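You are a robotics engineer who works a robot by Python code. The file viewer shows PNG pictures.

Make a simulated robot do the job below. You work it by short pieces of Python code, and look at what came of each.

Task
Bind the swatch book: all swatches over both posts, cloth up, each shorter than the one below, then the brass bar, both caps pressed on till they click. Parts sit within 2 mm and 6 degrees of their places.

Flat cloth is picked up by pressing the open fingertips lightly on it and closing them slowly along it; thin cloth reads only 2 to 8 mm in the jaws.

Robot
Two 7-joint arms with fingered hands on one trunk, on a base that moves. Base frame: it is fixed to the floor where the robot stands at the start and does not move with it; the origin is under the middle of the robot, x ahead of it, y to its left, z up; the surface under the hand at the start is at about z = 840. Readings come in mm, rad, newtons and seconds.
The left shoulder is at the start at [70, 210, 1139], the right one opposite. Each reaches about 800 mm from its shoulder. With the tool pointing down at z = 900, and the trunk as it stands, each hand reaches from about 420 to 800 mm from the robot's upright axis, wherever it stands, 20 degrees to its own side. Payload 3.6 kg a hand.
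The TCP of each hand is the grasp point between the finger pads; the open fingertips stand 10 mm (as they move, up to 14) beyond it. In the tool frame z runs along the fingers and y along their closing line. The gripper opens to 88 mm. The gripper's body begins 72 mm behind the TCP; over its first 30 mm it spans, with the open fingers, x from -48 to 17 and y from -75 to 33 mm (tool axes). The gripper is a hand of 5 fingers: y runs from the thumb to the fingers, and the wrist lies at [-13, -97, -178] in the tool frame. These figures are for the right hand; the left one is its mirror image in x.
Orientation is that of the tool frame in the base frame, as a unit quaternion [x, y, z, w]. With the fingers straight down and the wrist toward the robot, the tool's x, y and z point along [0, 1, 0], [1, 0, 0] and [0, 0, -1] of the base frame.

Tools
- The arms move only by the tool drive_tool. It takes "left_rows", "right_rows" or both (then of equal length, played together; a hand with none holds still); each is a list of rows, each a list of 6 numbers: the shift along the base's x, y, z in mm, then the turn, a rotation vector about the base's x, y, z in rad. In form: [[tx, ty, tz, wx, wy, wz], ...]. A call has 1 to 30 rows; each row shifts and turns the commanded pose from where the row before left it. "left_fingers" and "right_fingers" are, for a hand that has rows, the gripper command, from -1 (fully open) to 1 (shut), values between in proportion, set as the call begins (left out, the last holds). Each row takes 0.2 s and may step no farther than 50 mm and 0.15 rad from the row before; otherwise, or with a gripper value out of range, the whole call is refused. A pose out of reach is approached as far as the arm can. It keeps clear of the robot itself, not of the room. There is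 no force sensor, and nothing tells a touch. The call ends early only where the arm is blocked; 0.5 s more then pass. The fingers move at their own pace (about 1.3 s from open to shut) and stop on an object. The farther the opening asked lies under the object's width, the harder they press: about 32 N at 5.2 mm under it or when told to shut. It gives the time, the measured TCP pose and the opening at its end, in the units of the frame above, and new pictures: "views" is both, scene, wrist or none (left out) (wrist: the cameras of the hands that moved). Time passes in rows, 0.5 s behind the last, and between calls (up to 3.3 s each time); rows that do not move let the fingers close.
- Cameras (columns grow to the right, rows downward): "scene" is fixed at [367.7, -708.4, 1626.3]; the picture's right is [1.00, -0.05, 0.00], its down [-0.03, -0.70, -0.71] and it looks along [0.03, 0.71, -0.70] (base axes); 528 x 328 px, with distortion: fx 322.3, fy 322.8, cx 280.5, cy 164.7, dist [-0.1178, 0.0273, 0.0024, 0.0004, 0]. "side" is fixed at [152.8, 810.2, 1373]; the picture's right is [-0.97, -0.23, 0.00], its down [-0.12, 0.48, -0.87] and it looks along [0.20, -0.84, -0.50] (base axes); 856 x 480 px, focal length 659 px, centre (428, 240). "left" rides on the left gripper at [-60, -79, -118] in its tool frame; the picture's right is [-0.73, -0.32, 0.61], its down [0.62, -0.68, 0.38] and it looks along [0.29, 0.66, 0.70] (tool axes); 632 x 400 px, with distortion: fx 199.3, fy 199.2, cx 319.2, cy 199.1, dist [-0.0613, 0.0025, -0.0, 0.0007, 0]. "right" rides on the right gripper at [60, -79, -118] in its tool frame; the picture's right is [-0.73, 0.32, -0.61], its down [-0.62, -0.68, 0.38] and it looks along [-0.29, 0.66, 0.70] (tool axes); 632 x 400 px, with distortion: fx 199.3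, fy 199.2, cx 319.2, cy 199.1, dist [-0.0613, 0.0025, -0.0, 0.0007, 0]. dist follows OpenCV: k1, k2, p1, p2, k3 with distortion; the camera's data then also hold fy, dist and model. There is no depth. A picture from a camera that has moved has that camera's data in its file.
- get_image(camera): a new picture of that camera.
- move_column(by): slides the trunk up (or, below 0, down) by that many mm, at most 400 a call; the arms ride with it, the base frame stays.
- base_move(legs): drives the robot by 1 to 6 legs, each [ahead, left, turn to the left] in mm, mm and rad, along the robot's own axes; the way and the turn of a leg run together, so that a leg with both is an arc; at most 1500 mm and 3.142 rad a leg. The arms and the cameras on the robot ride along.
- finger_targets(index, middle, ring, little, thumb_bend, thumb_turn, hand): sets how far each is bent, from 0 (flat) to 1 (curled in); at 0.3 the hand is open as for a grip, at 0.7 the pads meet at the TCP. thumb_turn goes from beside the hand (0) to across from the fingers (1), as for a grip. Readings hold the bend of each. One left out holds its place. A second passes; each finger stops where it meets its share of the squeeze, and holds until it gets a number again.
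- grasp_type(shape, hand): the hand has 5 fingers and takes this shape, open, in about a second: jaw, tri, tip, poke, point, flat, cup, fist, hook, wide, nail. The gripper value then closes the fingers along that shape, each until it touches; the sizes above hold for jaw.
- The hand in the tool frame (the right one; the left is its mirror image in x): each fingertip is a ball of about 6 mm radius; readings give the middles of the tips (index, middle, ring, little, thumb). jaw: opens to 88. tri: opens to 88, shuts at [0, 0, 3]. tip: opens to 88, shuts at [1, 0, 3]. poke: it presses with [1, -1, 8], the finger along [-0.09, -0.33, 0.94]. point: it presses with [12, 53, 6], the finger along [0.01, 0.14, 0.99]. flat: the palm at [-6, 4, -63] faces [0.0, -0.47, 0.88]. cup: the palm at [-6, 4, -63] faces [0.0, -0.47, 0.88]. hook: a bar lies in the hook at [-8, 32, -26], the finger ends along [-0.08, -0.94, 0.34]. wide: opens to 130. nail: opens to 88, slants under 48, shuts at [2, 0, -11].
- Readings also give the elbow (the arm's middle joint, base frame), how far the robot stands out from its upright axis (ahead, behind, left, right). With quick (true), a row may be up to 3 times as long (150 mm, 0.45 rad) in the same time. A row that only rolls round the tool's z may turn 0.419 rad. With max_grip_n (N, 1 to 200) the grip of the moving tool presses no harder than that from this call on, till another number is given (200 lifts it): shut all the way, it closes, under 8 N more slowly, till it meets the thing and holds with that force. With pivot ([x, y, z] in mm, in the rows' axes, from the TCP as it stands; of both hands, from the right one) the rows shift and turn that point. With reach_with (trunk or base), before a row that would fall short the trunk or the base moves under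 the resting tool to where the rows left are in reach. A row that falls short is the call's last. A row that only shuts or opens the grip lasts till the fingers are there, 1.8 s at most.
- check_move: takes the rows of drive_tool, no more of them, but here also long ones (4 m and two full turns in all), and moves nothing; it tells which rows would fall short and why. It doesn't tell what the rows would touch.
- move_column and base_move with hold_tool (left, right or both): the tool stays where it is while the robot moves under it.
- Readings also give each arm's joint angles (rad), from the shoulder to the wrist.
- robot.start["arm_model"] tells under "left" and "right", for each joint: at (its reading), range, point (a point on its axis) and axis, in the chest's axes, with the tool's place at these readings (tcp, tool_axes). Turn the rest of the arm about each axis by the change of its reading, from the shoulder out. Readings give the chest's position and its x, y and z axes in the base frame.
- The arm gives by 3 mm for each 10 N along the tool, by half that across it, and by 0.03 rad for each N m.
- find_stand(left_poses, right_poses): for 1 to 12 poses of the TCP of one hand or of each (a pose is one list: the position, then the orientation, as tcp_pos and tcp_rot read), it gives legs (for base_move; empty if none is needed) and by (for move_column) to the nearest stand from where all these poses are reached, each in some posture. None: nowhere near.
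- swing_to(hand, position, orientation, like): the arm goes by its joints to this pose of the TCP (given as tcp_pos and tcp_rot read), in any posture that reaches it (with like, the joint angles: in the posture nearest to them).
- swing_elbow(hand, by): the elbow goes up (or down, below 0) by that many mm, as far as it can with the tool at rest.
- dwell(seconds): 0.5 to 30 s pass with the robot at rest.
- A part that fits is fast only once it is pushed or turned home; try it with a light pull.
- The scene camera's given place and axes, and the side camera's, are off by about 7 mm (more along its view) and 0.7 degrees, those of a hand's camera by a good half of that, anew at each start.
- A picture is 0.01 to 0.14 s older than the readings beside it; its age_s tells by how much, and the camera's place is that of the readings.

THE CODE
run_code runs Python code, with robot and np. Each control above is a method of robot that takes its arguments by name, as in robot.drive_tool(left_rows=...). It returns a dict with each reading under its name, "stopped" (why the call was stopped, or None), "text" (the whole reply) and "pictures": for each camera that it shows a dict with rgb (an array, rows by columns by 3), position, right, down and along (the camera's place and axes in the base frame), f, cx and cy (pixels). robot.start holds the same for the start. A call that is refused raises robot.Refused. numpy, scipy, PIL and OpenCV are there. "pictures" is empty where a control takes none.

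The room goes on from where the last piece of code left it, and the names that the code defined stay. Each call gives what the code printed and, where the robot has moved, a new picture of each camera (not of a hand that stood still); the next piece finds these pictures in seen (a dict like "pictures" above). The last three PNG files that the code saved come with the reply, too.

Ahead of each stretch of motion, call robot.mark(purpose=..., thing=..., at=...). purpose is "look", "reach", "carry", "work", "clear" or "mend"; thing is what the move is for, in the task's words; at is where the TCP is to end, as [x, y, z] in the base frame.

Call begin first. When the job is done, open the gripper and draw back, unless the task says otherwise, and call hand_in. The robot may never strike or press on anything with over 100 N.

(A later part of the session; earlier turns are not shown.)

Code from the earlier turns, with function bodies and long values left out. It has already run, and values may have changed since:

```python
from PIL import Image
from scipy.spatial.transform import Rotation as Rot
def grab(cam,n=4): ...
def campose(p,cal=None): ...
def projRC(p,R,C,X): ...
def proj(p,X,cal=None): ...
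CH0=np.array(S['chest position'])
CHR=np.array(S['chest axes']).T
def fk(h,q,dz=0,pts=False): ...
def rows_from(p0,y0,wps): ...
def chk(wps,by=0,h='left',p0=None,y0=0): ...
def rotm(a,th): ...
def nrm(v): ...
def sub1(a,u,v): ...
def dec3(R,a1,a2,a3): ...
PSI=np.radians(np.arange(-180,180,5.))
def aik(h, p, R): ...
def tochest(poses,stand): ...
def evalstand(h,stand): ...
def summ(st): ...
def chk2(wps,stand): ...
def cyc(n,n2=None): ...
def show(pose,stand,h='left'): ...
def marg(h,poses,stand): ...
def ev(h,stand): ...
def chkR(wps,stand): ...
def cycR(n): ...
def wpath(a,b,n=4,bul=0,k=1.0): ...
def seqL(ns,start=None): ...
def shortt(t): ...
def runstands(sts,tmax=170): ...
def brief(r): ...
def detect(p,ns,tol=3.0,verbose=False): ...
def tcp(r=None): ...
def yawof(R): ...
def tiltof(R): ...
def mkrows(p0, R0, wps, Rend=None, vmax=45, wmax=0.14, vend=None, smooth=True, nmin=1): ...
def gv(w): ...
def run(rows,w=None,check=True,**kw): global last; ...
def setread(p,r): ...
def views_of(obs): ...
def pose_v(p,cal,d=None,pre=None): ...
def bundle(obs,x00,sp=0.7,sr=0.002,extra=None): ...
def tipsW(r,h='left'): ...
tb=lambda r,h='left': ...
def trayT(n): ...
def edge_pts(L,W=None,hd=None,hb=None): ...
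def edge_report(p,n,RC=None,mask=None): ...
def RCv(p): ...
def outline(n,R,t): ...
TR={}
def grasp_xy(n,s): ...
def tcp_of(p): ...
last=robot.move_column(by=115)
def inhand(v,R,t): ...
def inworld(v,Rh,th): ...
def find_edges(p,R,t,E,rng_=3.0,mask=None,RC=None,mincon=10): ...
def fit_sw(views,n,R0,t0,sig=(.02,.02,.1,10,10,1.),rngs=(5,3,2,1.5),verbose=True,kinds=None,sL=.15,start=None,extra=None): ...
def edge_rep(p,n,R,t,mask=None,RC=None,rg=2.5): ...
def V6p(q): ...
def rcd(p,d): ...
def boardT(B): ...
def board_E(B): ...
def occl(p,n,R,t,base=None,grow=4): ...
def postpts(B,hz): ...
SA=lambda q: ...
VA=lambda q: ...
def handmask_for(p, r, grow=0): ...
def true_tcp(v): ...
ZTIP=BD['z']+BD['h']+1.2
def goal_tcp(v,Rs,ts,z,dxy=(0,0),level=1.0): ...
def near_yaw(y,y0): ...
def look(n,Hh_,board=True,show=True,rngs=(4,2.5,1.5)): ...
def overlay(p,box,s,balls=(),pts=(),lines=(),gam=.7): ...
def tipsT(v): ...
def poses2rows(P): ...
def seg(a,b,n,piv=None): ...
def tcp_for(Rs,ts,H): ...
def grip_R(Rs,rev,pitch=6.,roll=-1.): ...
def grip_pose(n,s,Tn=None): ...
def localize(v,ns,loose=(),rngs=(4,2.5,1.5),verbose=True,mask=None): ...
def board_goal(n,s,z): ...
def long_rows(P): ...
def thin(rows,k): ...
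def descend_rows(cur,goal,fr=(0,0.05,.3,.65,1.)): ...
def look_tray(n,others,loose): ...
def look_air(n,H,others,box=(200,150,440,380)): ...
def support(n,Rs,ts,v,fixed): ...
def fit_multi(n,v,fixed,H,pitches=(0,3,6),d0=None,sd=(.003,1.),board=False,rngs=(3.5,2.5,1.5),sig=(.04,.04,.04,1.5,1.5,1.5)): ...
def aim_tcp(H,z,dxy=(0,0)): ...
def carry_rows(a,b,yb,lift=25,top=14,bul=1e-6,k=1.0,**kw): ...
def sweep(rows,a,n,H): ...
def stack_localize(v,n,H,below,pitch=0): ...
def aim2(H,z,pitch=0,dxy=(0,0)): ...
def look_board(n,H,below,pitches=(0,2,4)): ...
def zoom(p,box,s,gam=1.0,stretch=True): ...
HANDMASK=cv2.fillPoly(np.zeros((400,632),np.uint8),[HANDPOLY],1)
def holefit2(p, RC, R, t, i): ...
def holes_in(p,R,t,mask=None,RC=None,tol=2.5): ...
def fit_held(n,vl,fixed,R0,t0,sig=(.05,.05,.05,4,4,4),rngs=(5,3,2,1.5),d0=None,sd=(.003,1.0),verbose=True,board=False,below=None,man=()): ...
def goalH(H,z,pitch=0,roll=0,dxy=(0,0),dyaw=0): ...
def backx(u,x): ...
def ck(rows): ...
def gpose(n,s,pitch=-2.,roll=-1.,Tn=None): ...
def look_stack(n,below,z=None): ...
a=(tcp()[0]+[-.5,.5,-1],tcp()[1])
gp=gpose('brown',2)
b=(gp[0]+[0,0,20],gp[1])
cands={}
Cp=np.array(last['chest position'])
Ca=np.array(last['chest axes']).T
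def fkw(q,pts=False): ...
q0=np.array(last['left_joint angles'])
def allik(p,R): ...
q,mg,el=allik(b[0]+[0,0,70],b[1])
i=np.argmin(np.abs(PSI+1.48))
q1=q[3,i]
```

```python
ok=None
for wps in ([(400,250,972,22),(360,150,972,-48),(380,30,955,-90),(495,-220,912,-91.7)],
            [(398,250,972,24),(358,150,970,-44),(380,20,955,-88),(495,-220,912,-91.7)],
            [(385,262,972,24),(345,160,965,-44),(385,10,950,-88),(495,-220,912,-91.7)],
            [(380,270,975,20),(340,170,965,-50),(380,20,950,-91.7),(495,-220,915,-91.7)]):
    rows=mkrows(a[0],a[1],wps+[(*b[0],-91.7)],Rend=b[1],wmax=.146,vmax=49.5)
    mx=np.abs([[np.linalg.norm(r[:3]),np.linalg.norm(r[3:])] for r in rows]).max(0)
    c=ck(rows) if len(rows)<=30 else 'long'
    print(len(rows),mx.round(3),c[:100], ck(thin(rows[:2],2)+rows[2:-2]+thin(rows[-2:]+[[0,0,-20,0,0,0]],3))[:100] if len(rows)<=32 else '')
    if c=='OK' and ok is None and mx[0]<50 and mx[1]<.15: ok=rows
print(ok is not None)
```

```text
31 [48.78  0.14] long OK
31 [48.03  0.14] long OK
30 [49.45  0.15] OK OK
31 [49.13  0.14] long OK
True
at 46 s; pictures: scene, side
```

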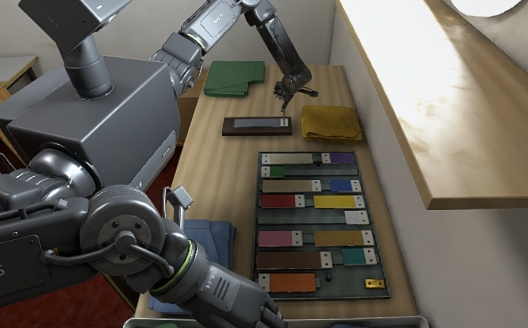

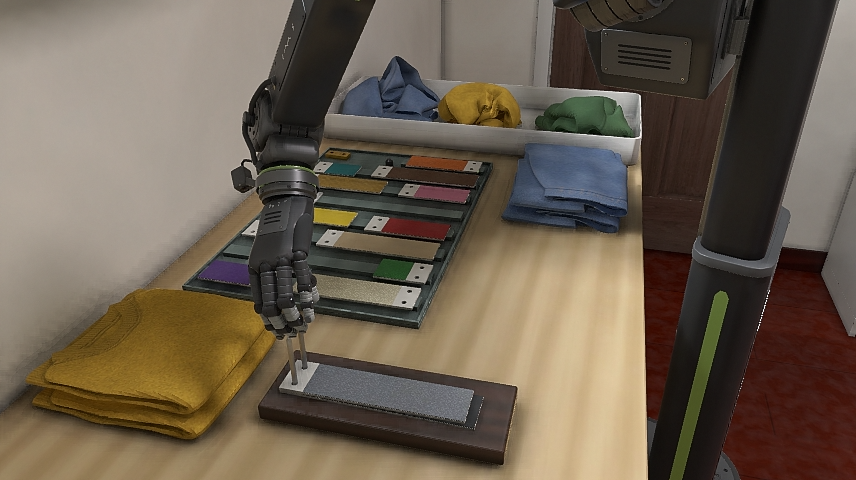

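```python
robot.mark(purpose='reach',thing='brown swatch',at=[float(x) for x in gp[0]])
run(ok,w=51)
v=look_tray('brown',['ochre','pink','orange','teal'],loose=['brown']); VR1=v
print(last['left_fingertips'])
```

```text
t 53.5 None [ 514.7 -289.5  883.5] yaw -91.26 tilt [-0.94 -2.05] w 52.7 q [ 0.65  0.47 -0.82  1.55 -2.02  1.14  2.5 ] el [ 352.   51. 1040.] chest 1254.5
d [0.26 0.18 0.04] [-1.23 -0.08  1.01] sd [0.12 0.1  0.07] true tcp [ 512.81 -288.    882.97] {'brown': (117, 2, [0.2, -0.2, -0.0]), 'ochre': (101, 1, [0.1, 0.0, -0.0]), 'pink': (103, 2, [-0.0, 0.3, -0.0]), 'orange': (121, 2, [0.0, -0.3, -0.0]), 'teal': (64, 2, [-0.0, -0.1, -0.0])}
tcp in swatch frame [-2.83  0.75 24.25] tips [[-8.0, -30.0, 21.2], [7.1, -30.5, 21.6], [20.4, -31.0, 24.8], [33.6, -34.0, 35.8], [-3.1, 32.4, 20.7]]
[[-5.4, 30.7, 3.1], [9.7, 31.3, 3.2], [23.1, 31.9, 0.5], [36.6, 35.0, -10.1], [-0.2, -31.7, 3.3]]
at 53 s; pictures: scene, left, side, a.png
```

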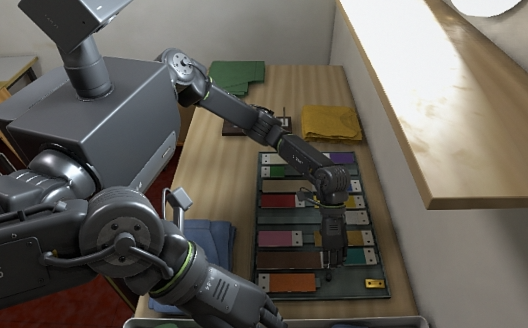

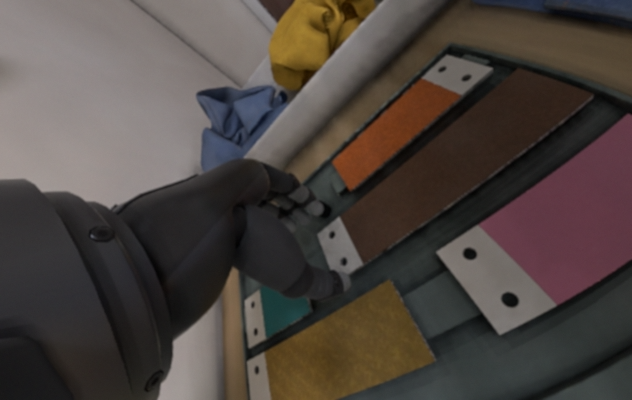

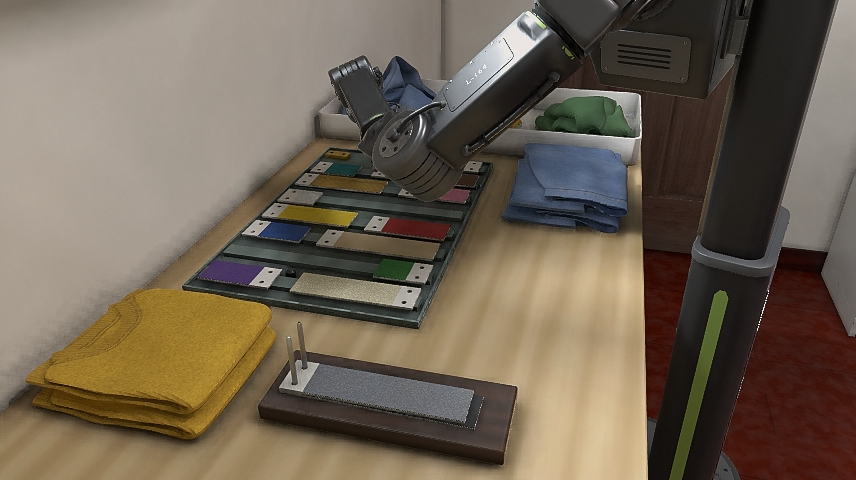

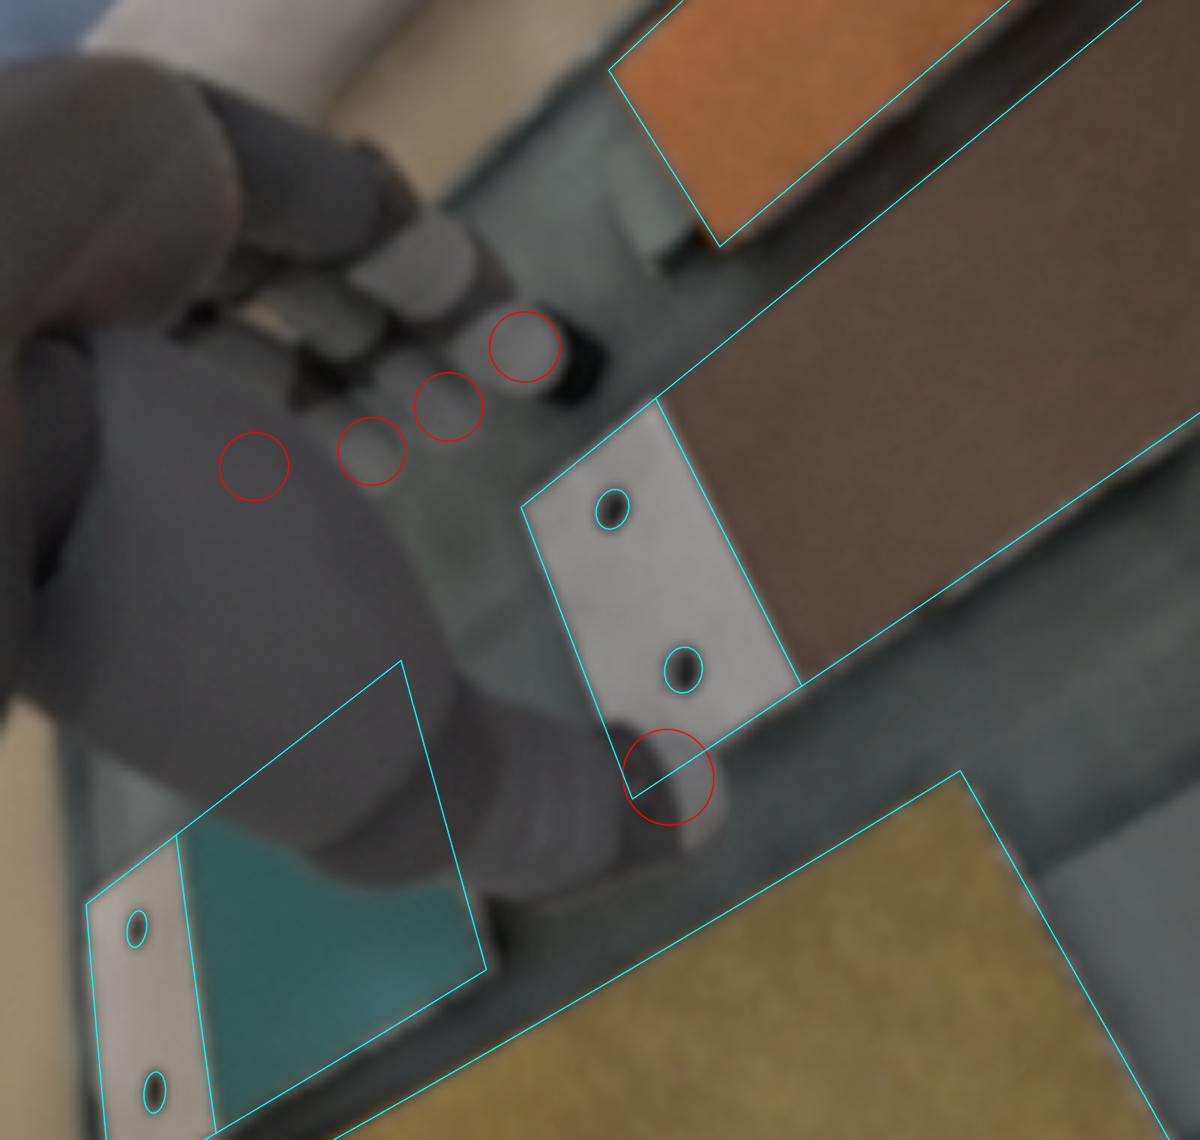

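```python
def capl(c,r=8,z0=847,z1=856,z2=862):
    a=np.linspace(0,2*np.pi,30); cir=lambda r,z:np.c_[c[0]+r*np.cos(a),c[1]+r*np.sin(a),0*a+z]
    return [cir(r,z0),cir(r,z1),cir(r*.5,z2)]
ims=[]
for nm in ['VR1','V1','V2','V3','V4','VA1','VA2','VB1']:
    p=globals()[nm]
    if not isinstance(p,dict) or p.get('name')!='left': print(nm,'skip'); continue
    RC=rcd(p,p['d']) if 'd' in p else campose(p)
    for c in [(514.5,-335),(540,79)]:
        X=np.array([*c,855.]); 
        if (X-RC[1])@RC[0][:,2]<20: continue
        u=projRC(p,*RC,X).astype(int); d=np.linalg.norm(X-RC[1]); print(nm,c,u,round(d))
        if 20<u[0]<610 and 20<u[1]<380 and d<420:
            bx=(u[0]-20,u[1]-20,u[0]+20,u[1]+20); ims.append(np.vstack([zoom(p,bx,8,.6),overlay(p,bx,8,lines=capl(c),gam=.5)]))
Image.fromarray(np.hstack(ims[:6])).save('a.png')
vs=grab('side',4); vc=grab('scene',4); ims=[]
for p in (vs,vc):
  for c in [(514.5,-335),(540,79)]:
    u=proj(p,np.array([*c,855.])).astype(int); bx=(u[0]-12,u[1]-12,u[0]+12,u[1]+12); ims.append(np.vstack([zoom(p,bx,14,.6),overlay(p,bx,14,lines=capl(c),gam=.5)]))
Image.fromarray(np.hstack(ims)).save('b.png')
```

```text
VR1 (514.5, -335) [322 209] 200
V1 (514.5, -335) [285 182] 340
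V1 (540, 79) [473 765] 276
V2 (514.5, -335) [266 163] 309
V2 (540, 79) [ 4810 23287] 244
V3 (514.5, -335) [259 156] 305
V4 (514.5, -335) [259 156] 304
VA1 (514.5, -335) [252 110] 480
VA1 (540, 79) [286 333] 180
VA2 (514.5, -335) [249 110] 479
VA2 (540, 79) [277 334] 172
VB1 (540, 79) [9369 6063] 254
at 53 s; pictures: a.png, b.png
```

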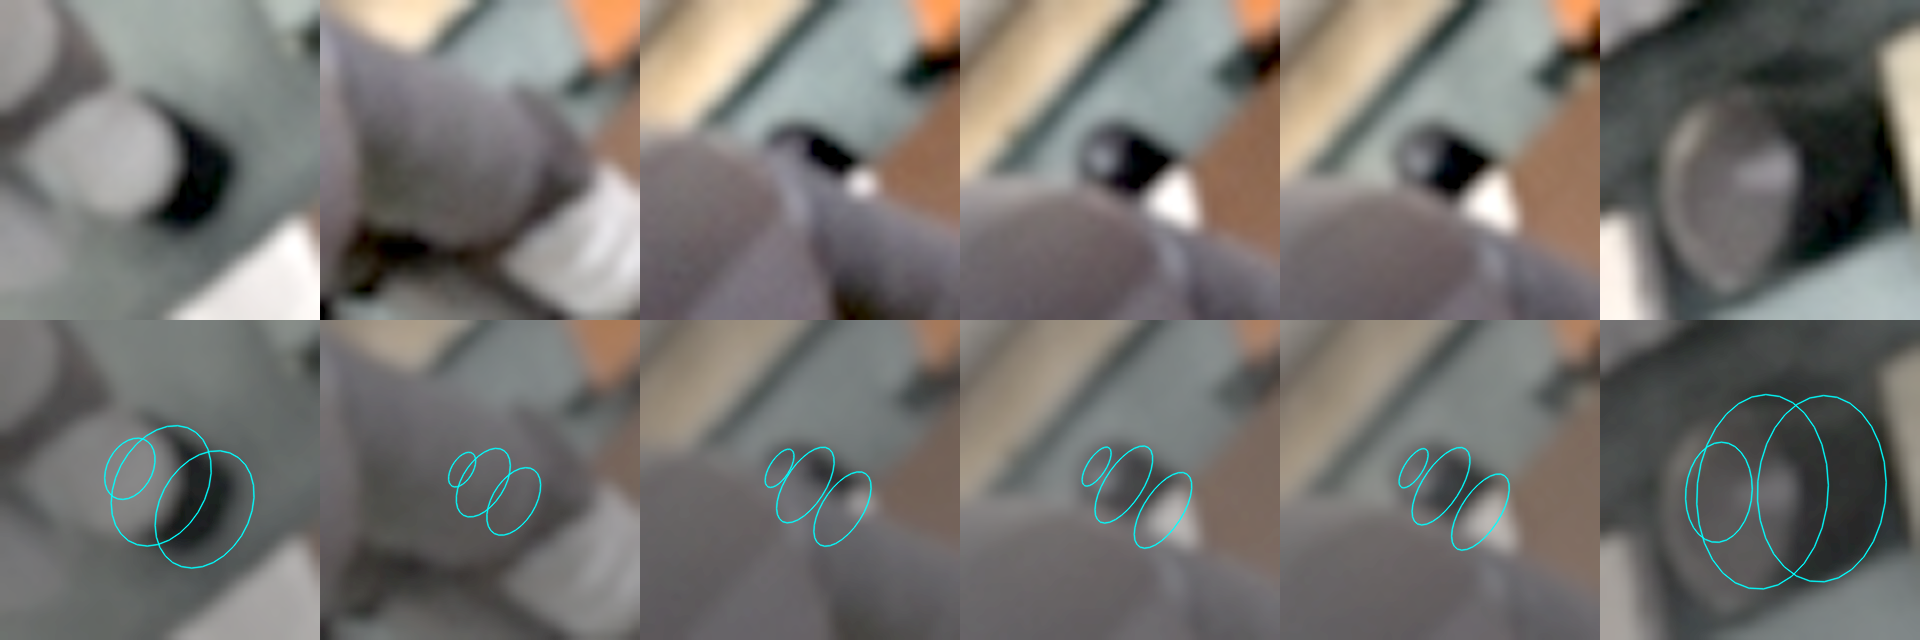

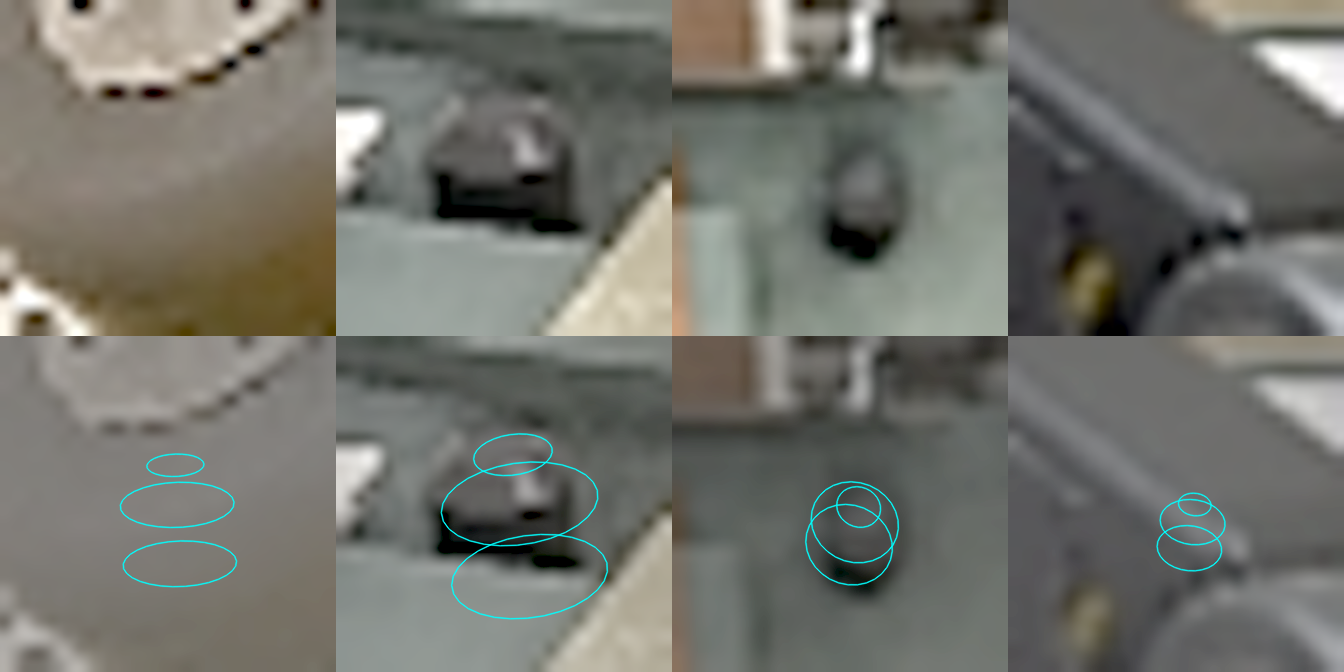

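```python
Z0=1.5
v=VR1; TR['brown']=v['o']['brown']; gp=gpose('brown',2); gp=(gp[0]+[0,-.3,0],gp[1])
rows=descend_rows(true_tcp(v),gp); print(np.round(rows,3))
run(rows)
v=look_tray('brown',['ochre','pink','orange','teal'],loose=['brown']); VR2=v
print(last['left_fingertips'])
```

```text
[[ 0.4  -0.54  0.   -0.01 -0.   -0.  ]
 [ 0.4  -0.54 -1.14 -0.01 -0.   -0.  ]
 [ 0.    0.   -5.69  0.    0.    0.  ]
 [ 0.    0.   -7.96  0.    0.    0.  ]
 [ 0.    0.   -7.96  0.    0.    0.  ]]
t 54.9 None [ 515.  -290.3  857.4] yaw -91.95 tilt [-1.53 -2.27] w 52.7 q [ 0.63  0.45 -0.83  1.49 -2.02  1.08  2.43] el [ 344.   47. 1032.] chest 1254.5
d [0.21 0.13 0.04] [-0.28 -1.86  0.97] sd [0.11 0.09 0.06] true tcp [ 512.92 -289.26  858.66] {'brown': (86, 2, [0.0, -0.0, 0.0]), 'ochre': (73, 1, [0.1, 0.0, -0.0]), 'pink': (95, 2, [-0.0, 0.3, -0.1]), 'orange': (121, 2, [0.0, -0.2, 0.0]), 'teal': (68, 2, [-0.1, -0.1, -0.0])}
tcp in swatch frame [-2.73 -0.47 -0.06] tips [[-8.2, -31.2, -2.7], [6.9, -31.9, -2.2], [20.2, -32.5, 1.0], [33.3, -35.4, 12.1], [-2.7, 31.1, -4.0]]
[[-5.4, 30.7, 3.1], [9.7, 31.3, 3.2], [23.1, 31.9, 0.5], [36.6, 35.0, -10.1], [-0.2, -31.7, 3.3]]
at 55 s; pictures: scene, left, side, a.png
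```

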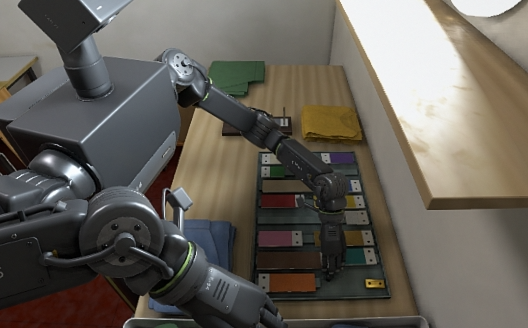

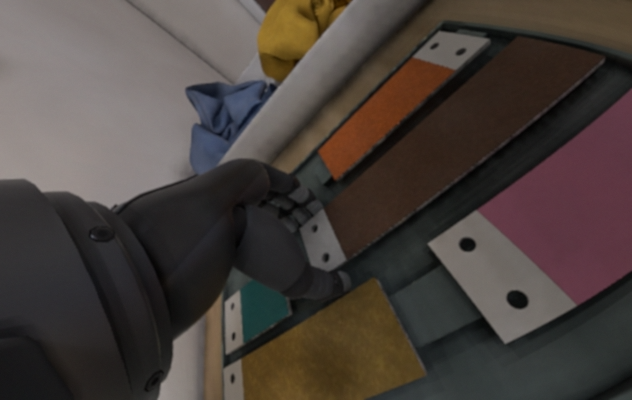

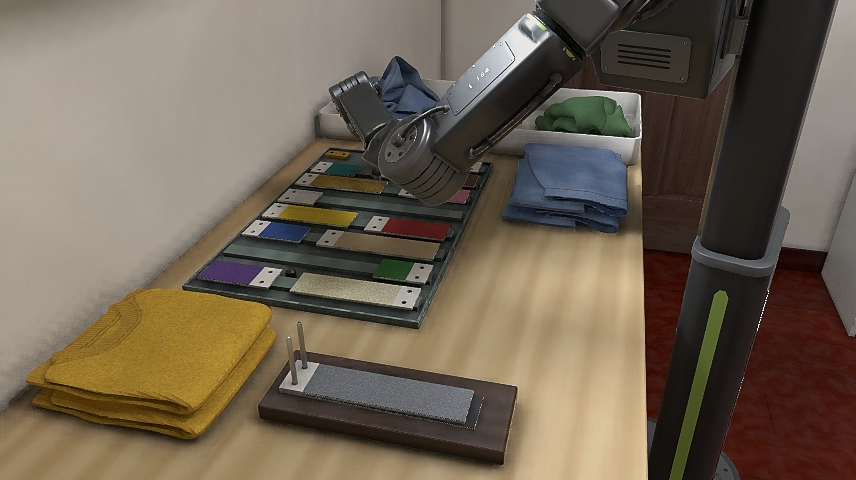

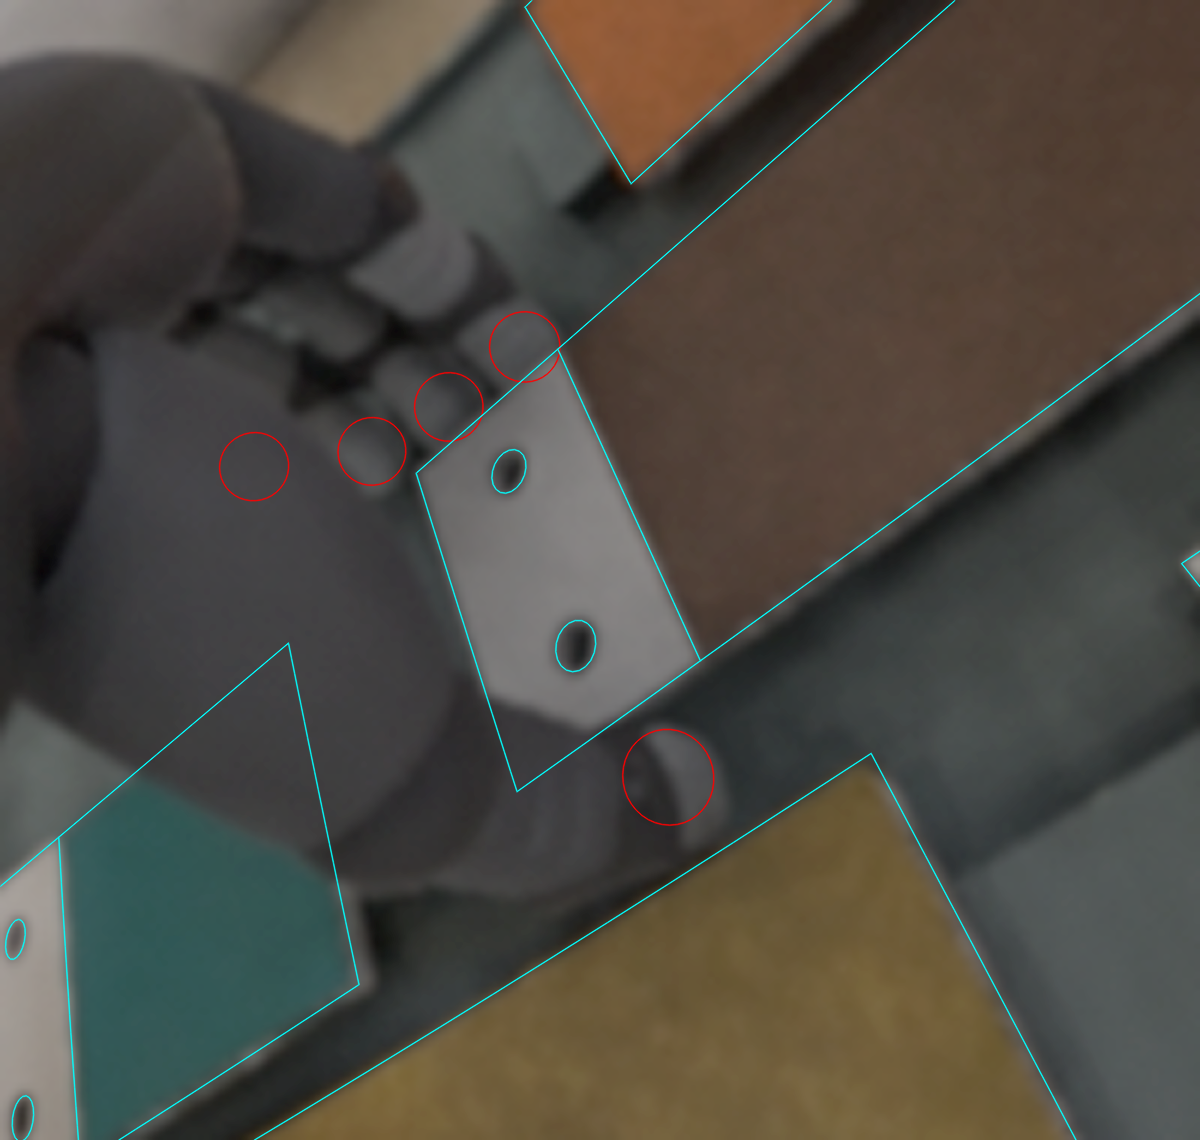

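```python
run([[0.4,0.2,1.5,0.005,0,0]])
v=look_tray('brown',['ochre','pink','orange','teal'],loose=['brown']); VR3=v
print(last['left_fingertips'])
```

```text
t 55.6 None [ 516.  -290.   858.9] yaw -91.95 tilt [-1.53 -2.38] w 52.7 q [ 0.63  0.45 -0.83  1.49 -2.02  1.08  2.43] el [ 345.   48. 1035.] chest 1254.5
d [0.16 0.1  0.06] [-1.26  0.52  2.4 ] sd [0.11 0.09 0.06] true tcp [ 513.7  -289.87  860.08] {'brown': (90, 2, [0.1, 0.0, 0.1]), 'ochre': (75, 1, [0.1, 0.0, -0.0]), 'pink': (94, 2, [-0.1, 0.3, -0.1]), 'orange': (121, 2, [0.1, -0.2, 0.0]), 'teal': (68, 2, [-0.1, -0.1, -0.0])}
tcp in swatch frame [-1.94 -1.1   1.35] tips [[-7.4, -31.8, -1.3], [7.7, -32.5, -0.8], [21.0, -33.1, 2.5], [34.0, -36.0, 13.7], [-1.8, 30.5, -2.7]]
[[-5.4, 30.7, 3.1], [9.7, 31.3, 3.2], [23.1, 31.9, 0.5], [36.6, 35.0, -10.1], [-0.2, -31.7, 3.3]]
at 56 s; pictures: scene, side, a.png
```

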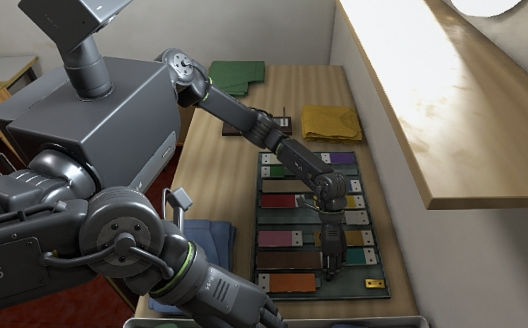

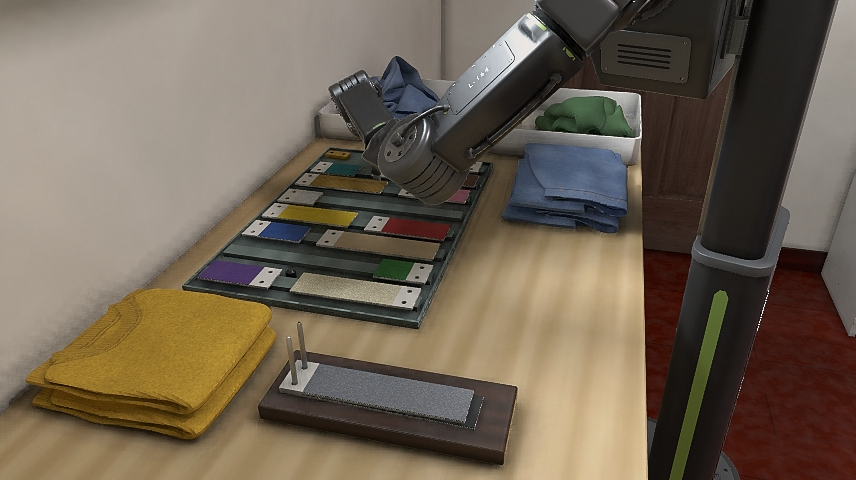

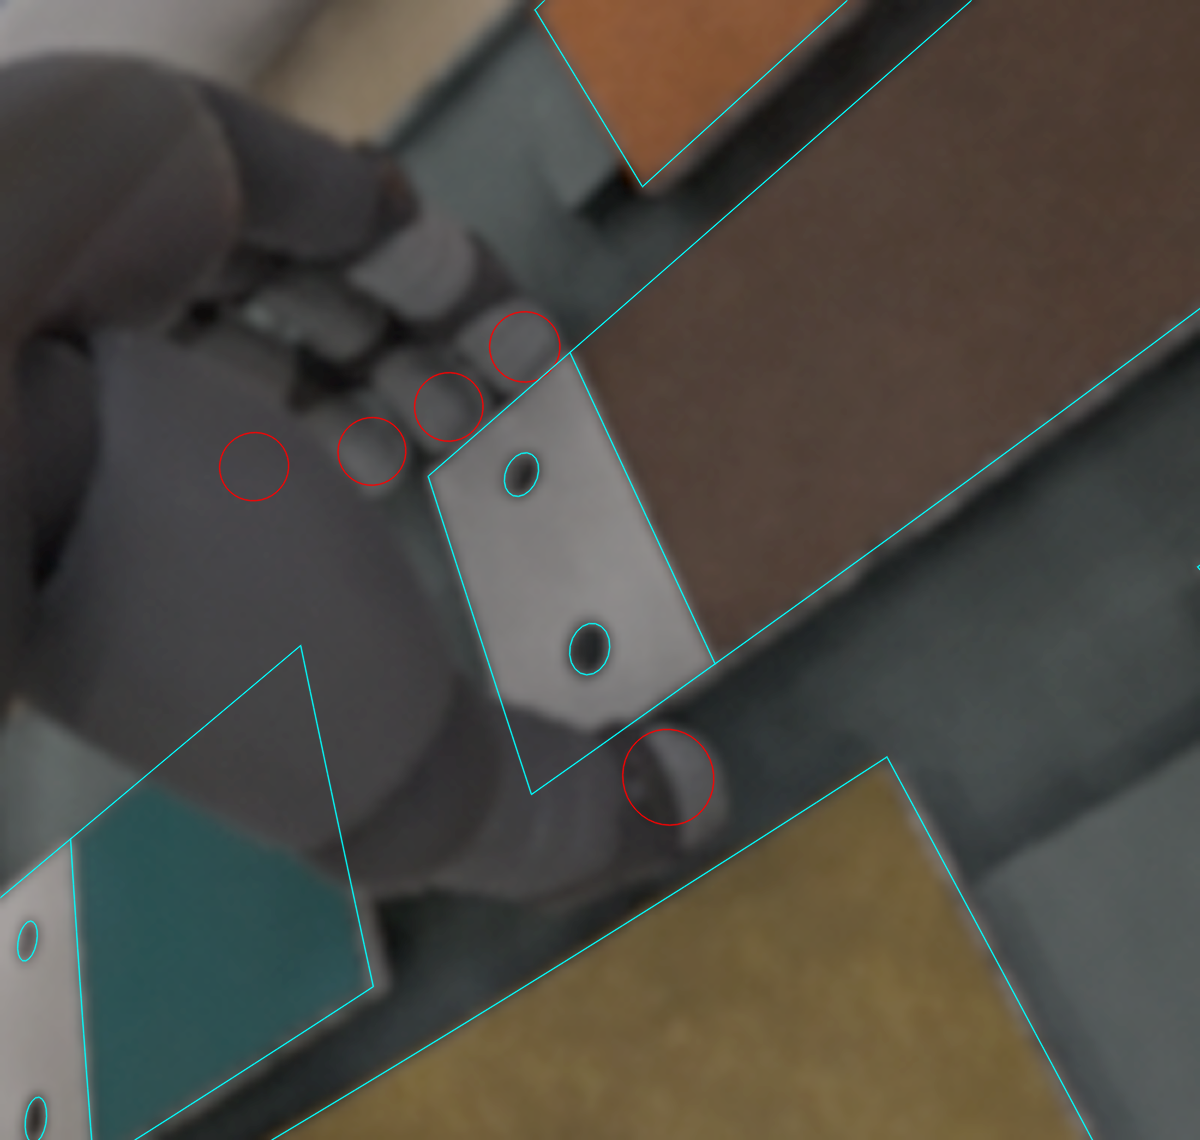

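```python
run([[0,0,0,0,0,0]],w=40,max_grip_n=16,check=False)
v=look_tray('brown',['ochre','pink','orange','teal'],loose=['brown']); VR4=v
print(last['left_fingertips'],last['left_bend'])
H=v['H']; a=true_tcp(v); b=goalH(H,ZTIP+3+7,-2)
print(b[0],yawof(b[1]),np.degrees(tiltof(b[1])))
rows=carry_rows(a,b,-90,lift=30,top=14); print(len(rows),ck(rows))
print(sweep(rows,a,'brown',H).round())
```

```text
t 57.0 None [ 515.9 -290.   859.1] yaw -91.95 tilt [-1.53 -2.38] w 40.1 q [ 0.63  0.45 -0.83  1.49 -2.02  1.08  2.44] el [ 345.   48. 1035.] chest 1254.5
d [0.15 0.07 0.05] [-1.36  0.6   2.43] sd [0.11 0.09 0.06] true tcp [ 513.51 -289.69  860.3 ] {'brown': (91, 2, [0.1, 0.6, 0.7]), 'ochre': (77, 1, [0.1, 0.0, -0.0]), 'pink': (94, 2, [-0.1, 0.3, -0.1]), 'orange': (121, 2, [0.1, -0.2, 0.0]), 'teal': (68, 2, [-0.1, -0.1, -0.0])}
tcp in swatch frame [-2.23 -1.49  1.58] tips [[-6.9, -28.6, -1.9], [5.9, -29.0, -0.7], [21.0, -22.8, 2.8], [32.6, -23.9, 13.4], [-1.8, 27.3, -2.1]]
[[-4.4, 27.1, 3.9], [8.5, 27.3, 3.2], [23.6, 20.9, 0.2], [35.6, 22.1, -9.9], [-0.2, -28.9, 3.0]] [0.51, 0.51, 0.58, 0.58, 0.53, 1.0]
[430.75 293.86 946.58] -92.1794684412179 [-1.34 -0.22 -0.  ]
17 OK
[[ 514. -290.  877.  -92.  531.  873.  332. -285.]
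 [ 511. -275.  903.  -92.  529.  899.  330. -271.]
 [ 506. -235.  913.  -92.  523.  908.  324. -230.]
 [ 500. -194.  922.  -92.  517.  917.  318. -189.]
 [ 494. -154.  933.  -92.  511.  928.  312. -149.]
 [ 488. -113.  943.  -92.  506.  938.  307. -108.]
 [ 483.  -72.  951.  -92.  500.  946.  301.  -67.]
 [ 477.  -31.  958.  -92.  494.  953.  295.  -26.]
 [ 471.   11.  961.  -92.  488.  956.  289.   16.]
 [ 465.   52.  961.  -92.  482.  956.  283.   57.]
 [ 459.   94.  961.  -92.  476.  956.  277.   99.]
 [ 453.  136.  961.  -92.  470.  956.  271.  141.]
 [ 447.  178.  961.  -92.  464.  956.  265.  183.]
 [ 441.  219.  960.  -92.  458.  955.  259.  225.]
 [ 435.  261.  959.  -92.  452.  954.  254.  267.]
 [ 431.  289.  957.  -92.  449.  952.  250.  294.]
 [ 431.  294.  947.  -92.  448.  941.  249.  299.]]
at 57 s; pictures: scene, left, side, a.png
```

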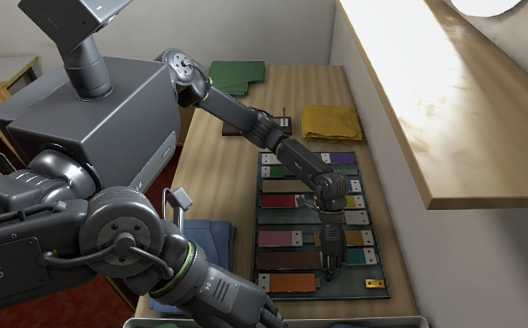

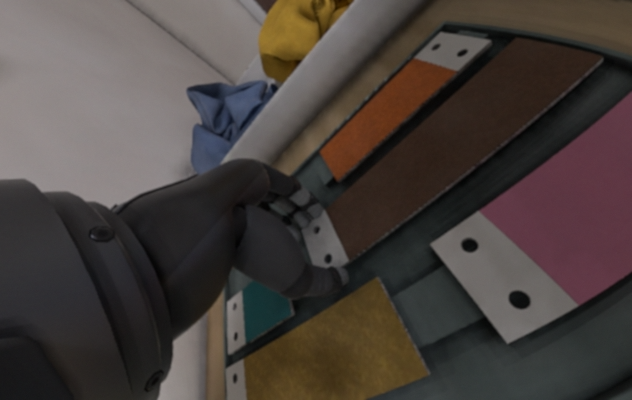

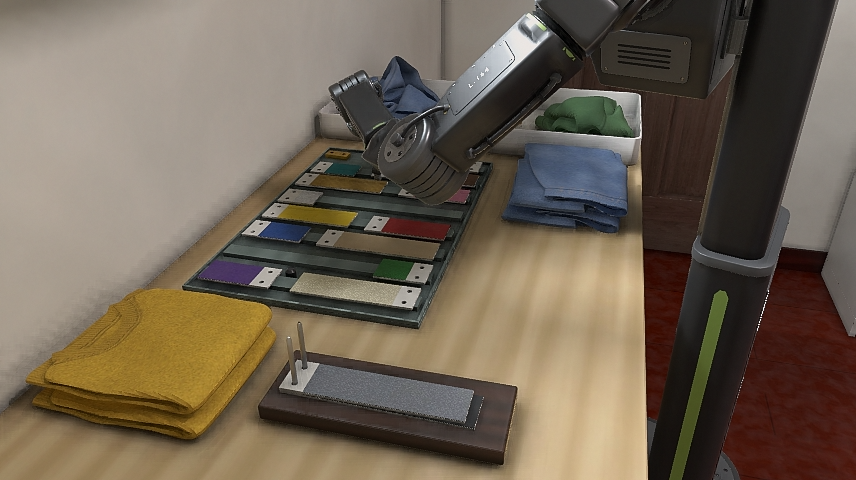

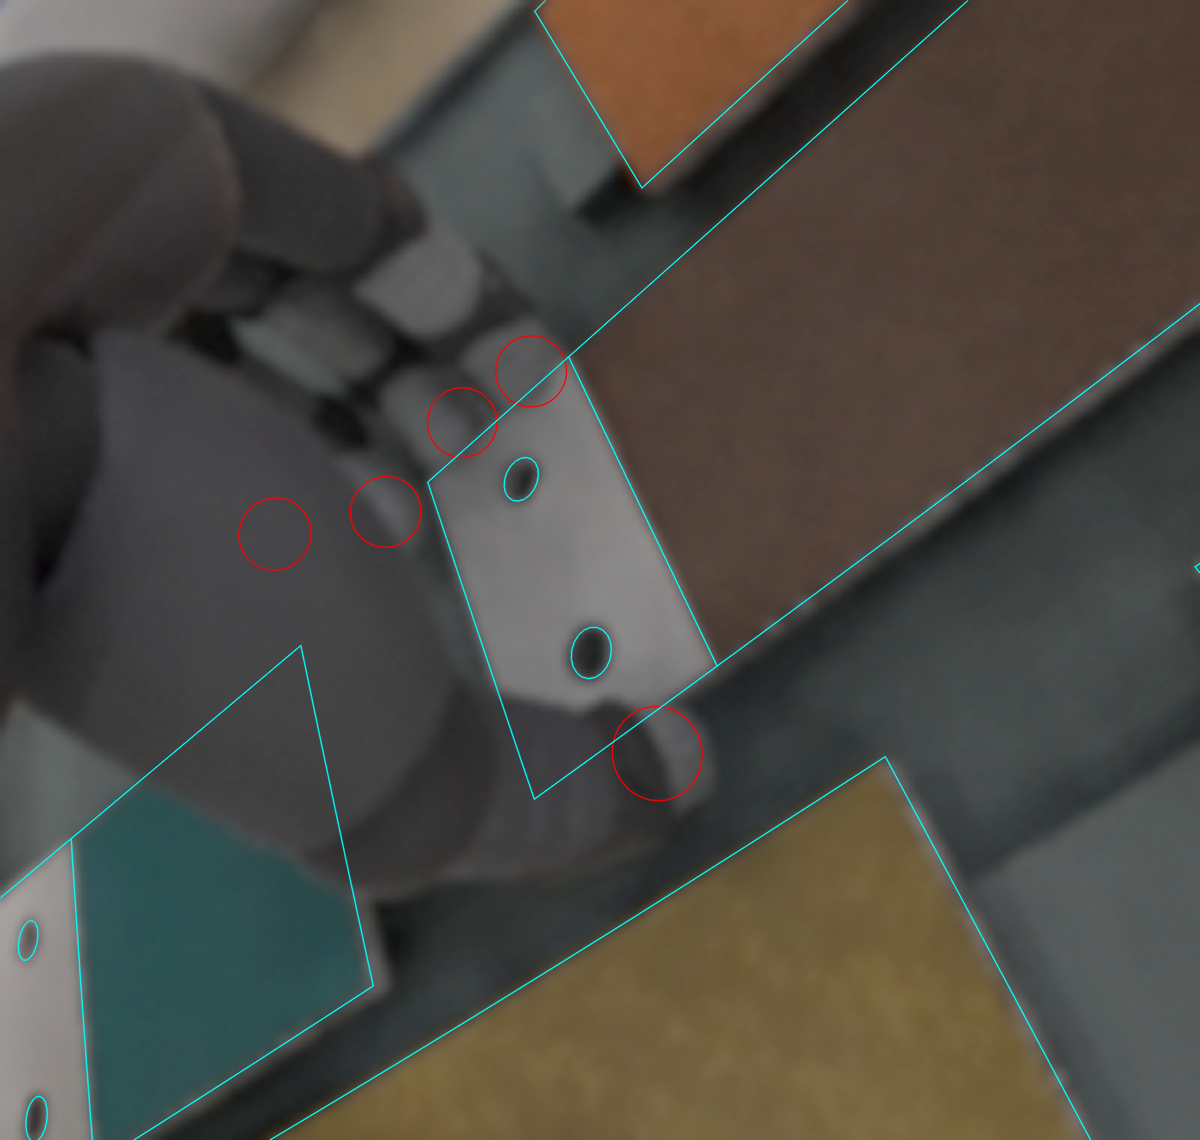

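```python
robot.mark(purpose='carry',thing='brown swatch',at=[float(x) for x in b[0]])
run([[0,0,6,0,0,0],[0,0,13,0,.01,0],[0,0,17,0,.015,0],[0,0,14,0,.01,0]])
v=setread(grab('left',3),last); vs=grab('side',3); vc=grab('scene',4); v['vs']=vs; v['vc']=vc
Rs,ts=inworld(v,*H); localize(v,['ochre','pink','orange','teal'],loose=(),mask=occl(v,'brown',Rs,ts,HANDMASK,25))
Rs,ts=fit_multi('brown',v,[vc],H,(0,3,6,10,15),v['d'].copy(),(.001,.3),False,rngs=(4,3,2,1.5),sig=(.05,.05,.05,2,2,2)); VR5=v
Image.fromarray(overlay(v,(240,20,632,340),4,[(X,5) for X in tipsT(v)],lines=outline('brown',Rs,ts))).save('a.png'); print(last['left_fingertips'])
```

```text
t 58.4 None [ 514.6 -289.5  909.9] yaw -91.72 tilt [-1.38 -0.21] w 41.5 q [ 0.69  0.48 -0.8   1.57 -1.97  1.2   2.53] el [ 361.   49. 1050.] chest 1254.5
d [0.14 0.22 0.2 ] [-0.75 -0.83  1.3 ] sd [0.18 0.18 0.18] true tcp [ 513.74 -289.29  910.43] {'ochre': (103, 1, [0.0, 0.0, 0.1]), 'pink': (112, 2, [-0.1, 0.1, -0.0]), 'orange': (0, 0, [0.0, 0.0, -0.0]), 'teal': (38, 1, [0.0, -0.1, 0.0])}
brown score 155 (start 6) t [ 515.46 -287.14  909.03] yaw -1.19 head up 6.90 roll 1.43 d [0.14 0.24 0.17] [-0.92 -0.6   1.41]
   tcp in swatch frame [-1.66 -1.92  1.78] pitch in hand -6.66 tips [[-7.3, -28.2, 0.6], [6.2, -29.4, -1.1], [21.6, -23.1, -0.2], [35.0, -22.5, 8.4], [-1.4, 28.4, -2.6]]
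[[-5.1, 26.2, 3.0], [8.5, 27.3, 3.2], [23.6, 20.9, 0.2], [35.9, 20.6, -9.9], [0.4, -30.5, 2.9]]
at 58 s; pictures: scene, left, side, a.png
```

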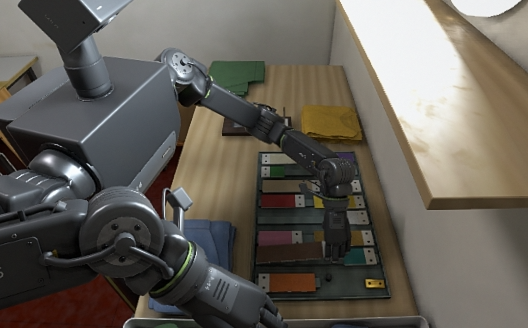

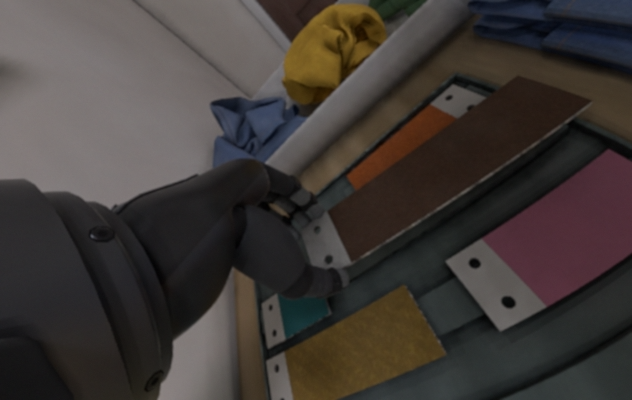

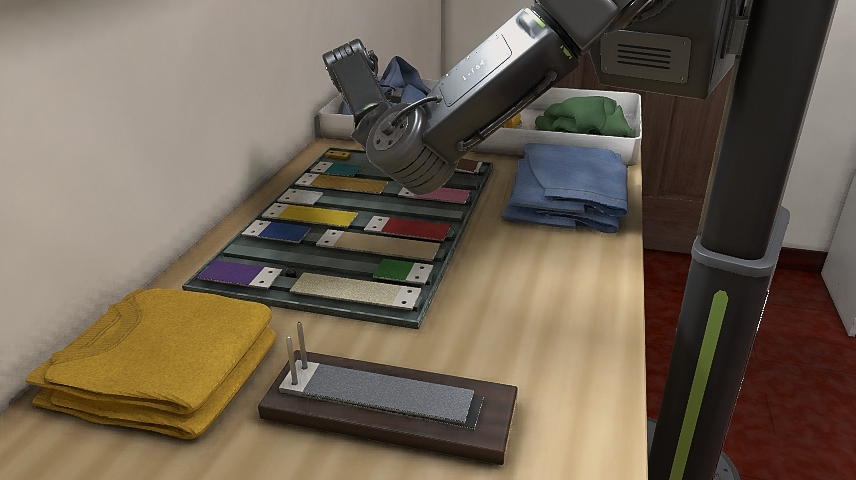

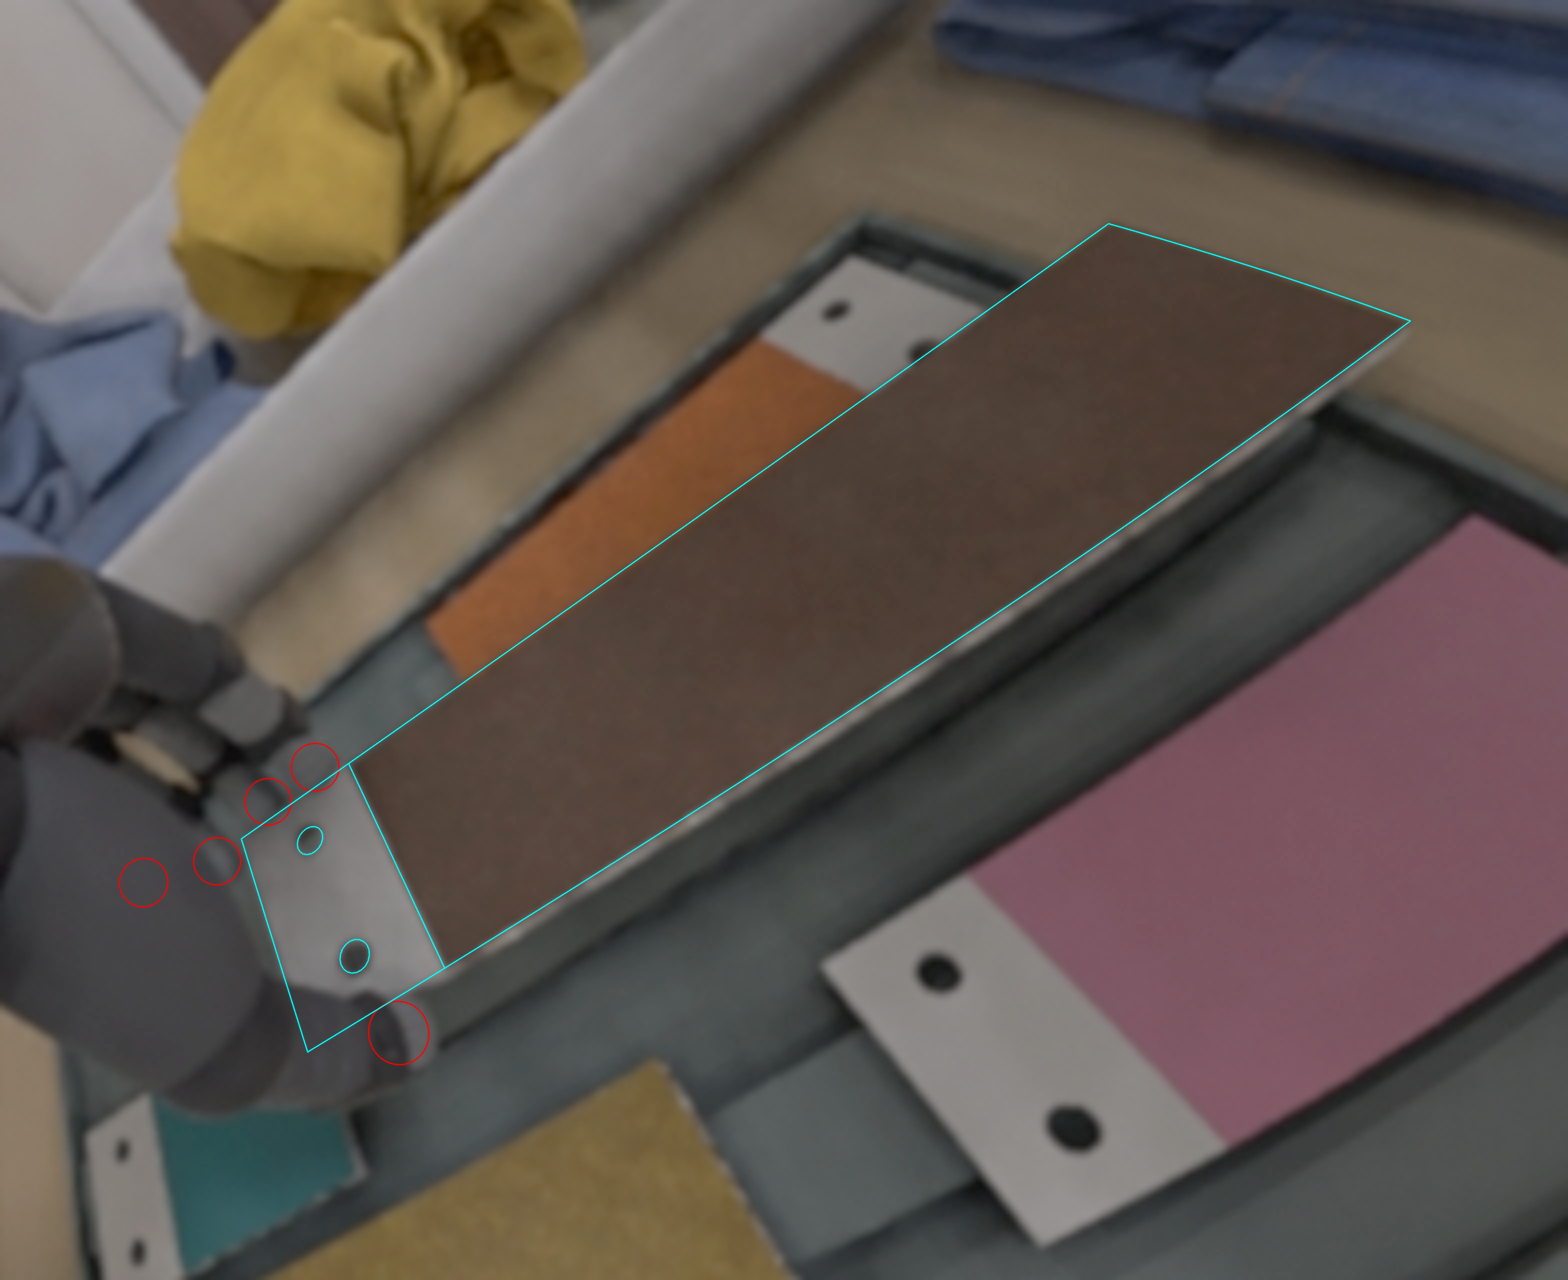

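```python
H=v['H']; a=true_tcp(v); b=goalH(H,ZTIP+3+7,-3)
print(b[0],yawof(b[1]),np.degrees(tiltof(b[1])))
rows=carry_rows(a,b,-90,lift=0,top=14,vmax=49); print(len(rows),ck(rows), ck(rows+[[0,0,-30,0,0,0],[0,0,-30,0,0,0]]))
print(sweep(rows,a,'brown',H).round())
```

```text
[431.37 293.41 946.8 ] -91.73352469985292 [-2.41  9.74 -0.  ]
15 OK left hand would fall short: row 17 (row 17: joint 1, 6 at its end (1 is at the shoulder); short by 16.0 mm and 0.0 rad; another posture of the arm reaches the last pose; with reach_with the robot looks for a place from which the rows are in reach)
[[ 511. -272.  915.  -92.  528.  889.  331. -266.]
 [ 506. -236.  923.  -92.  523.  899.  325. -231.]
 [ 500. -192.  933.  -92.  517.  911.  319. -187.]
 [ 494. -148.  942.  -92.  511.  922.  312. -142.]
 [ 487. -103.  950.  -92.  504.  932.  306.  -98.]
 [ 481.  -59.  956.  -92.  498.  941.  299.  -53.]
 [ 475.  -14.  960.  -92.  492.  948.  293.   -8.]
 [ 468.   31.  961.  -92.  485.  951.  286.   37.]
 [ 462.   77.  961.  -92.  479.  953.  280.   82.]
 [ 456.  122.  961.  -92.  472.  956.  273.  128.]
 [ 449.  167.  961.  -92.  466.  956.  267.  173.]
 [ 443.  212.  961.  -92.  459.  955.  260.  218.]
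 [ 436.  257.  960.  -92.  453.  954.  254.  263.]
 [ 432.  287.  957.  -92.  449.  952.  250.  293.]
 [ 431.  293.  947.  -92.  448.  941.  249.  299.]]
at 58 s; pictures: scene, side
```

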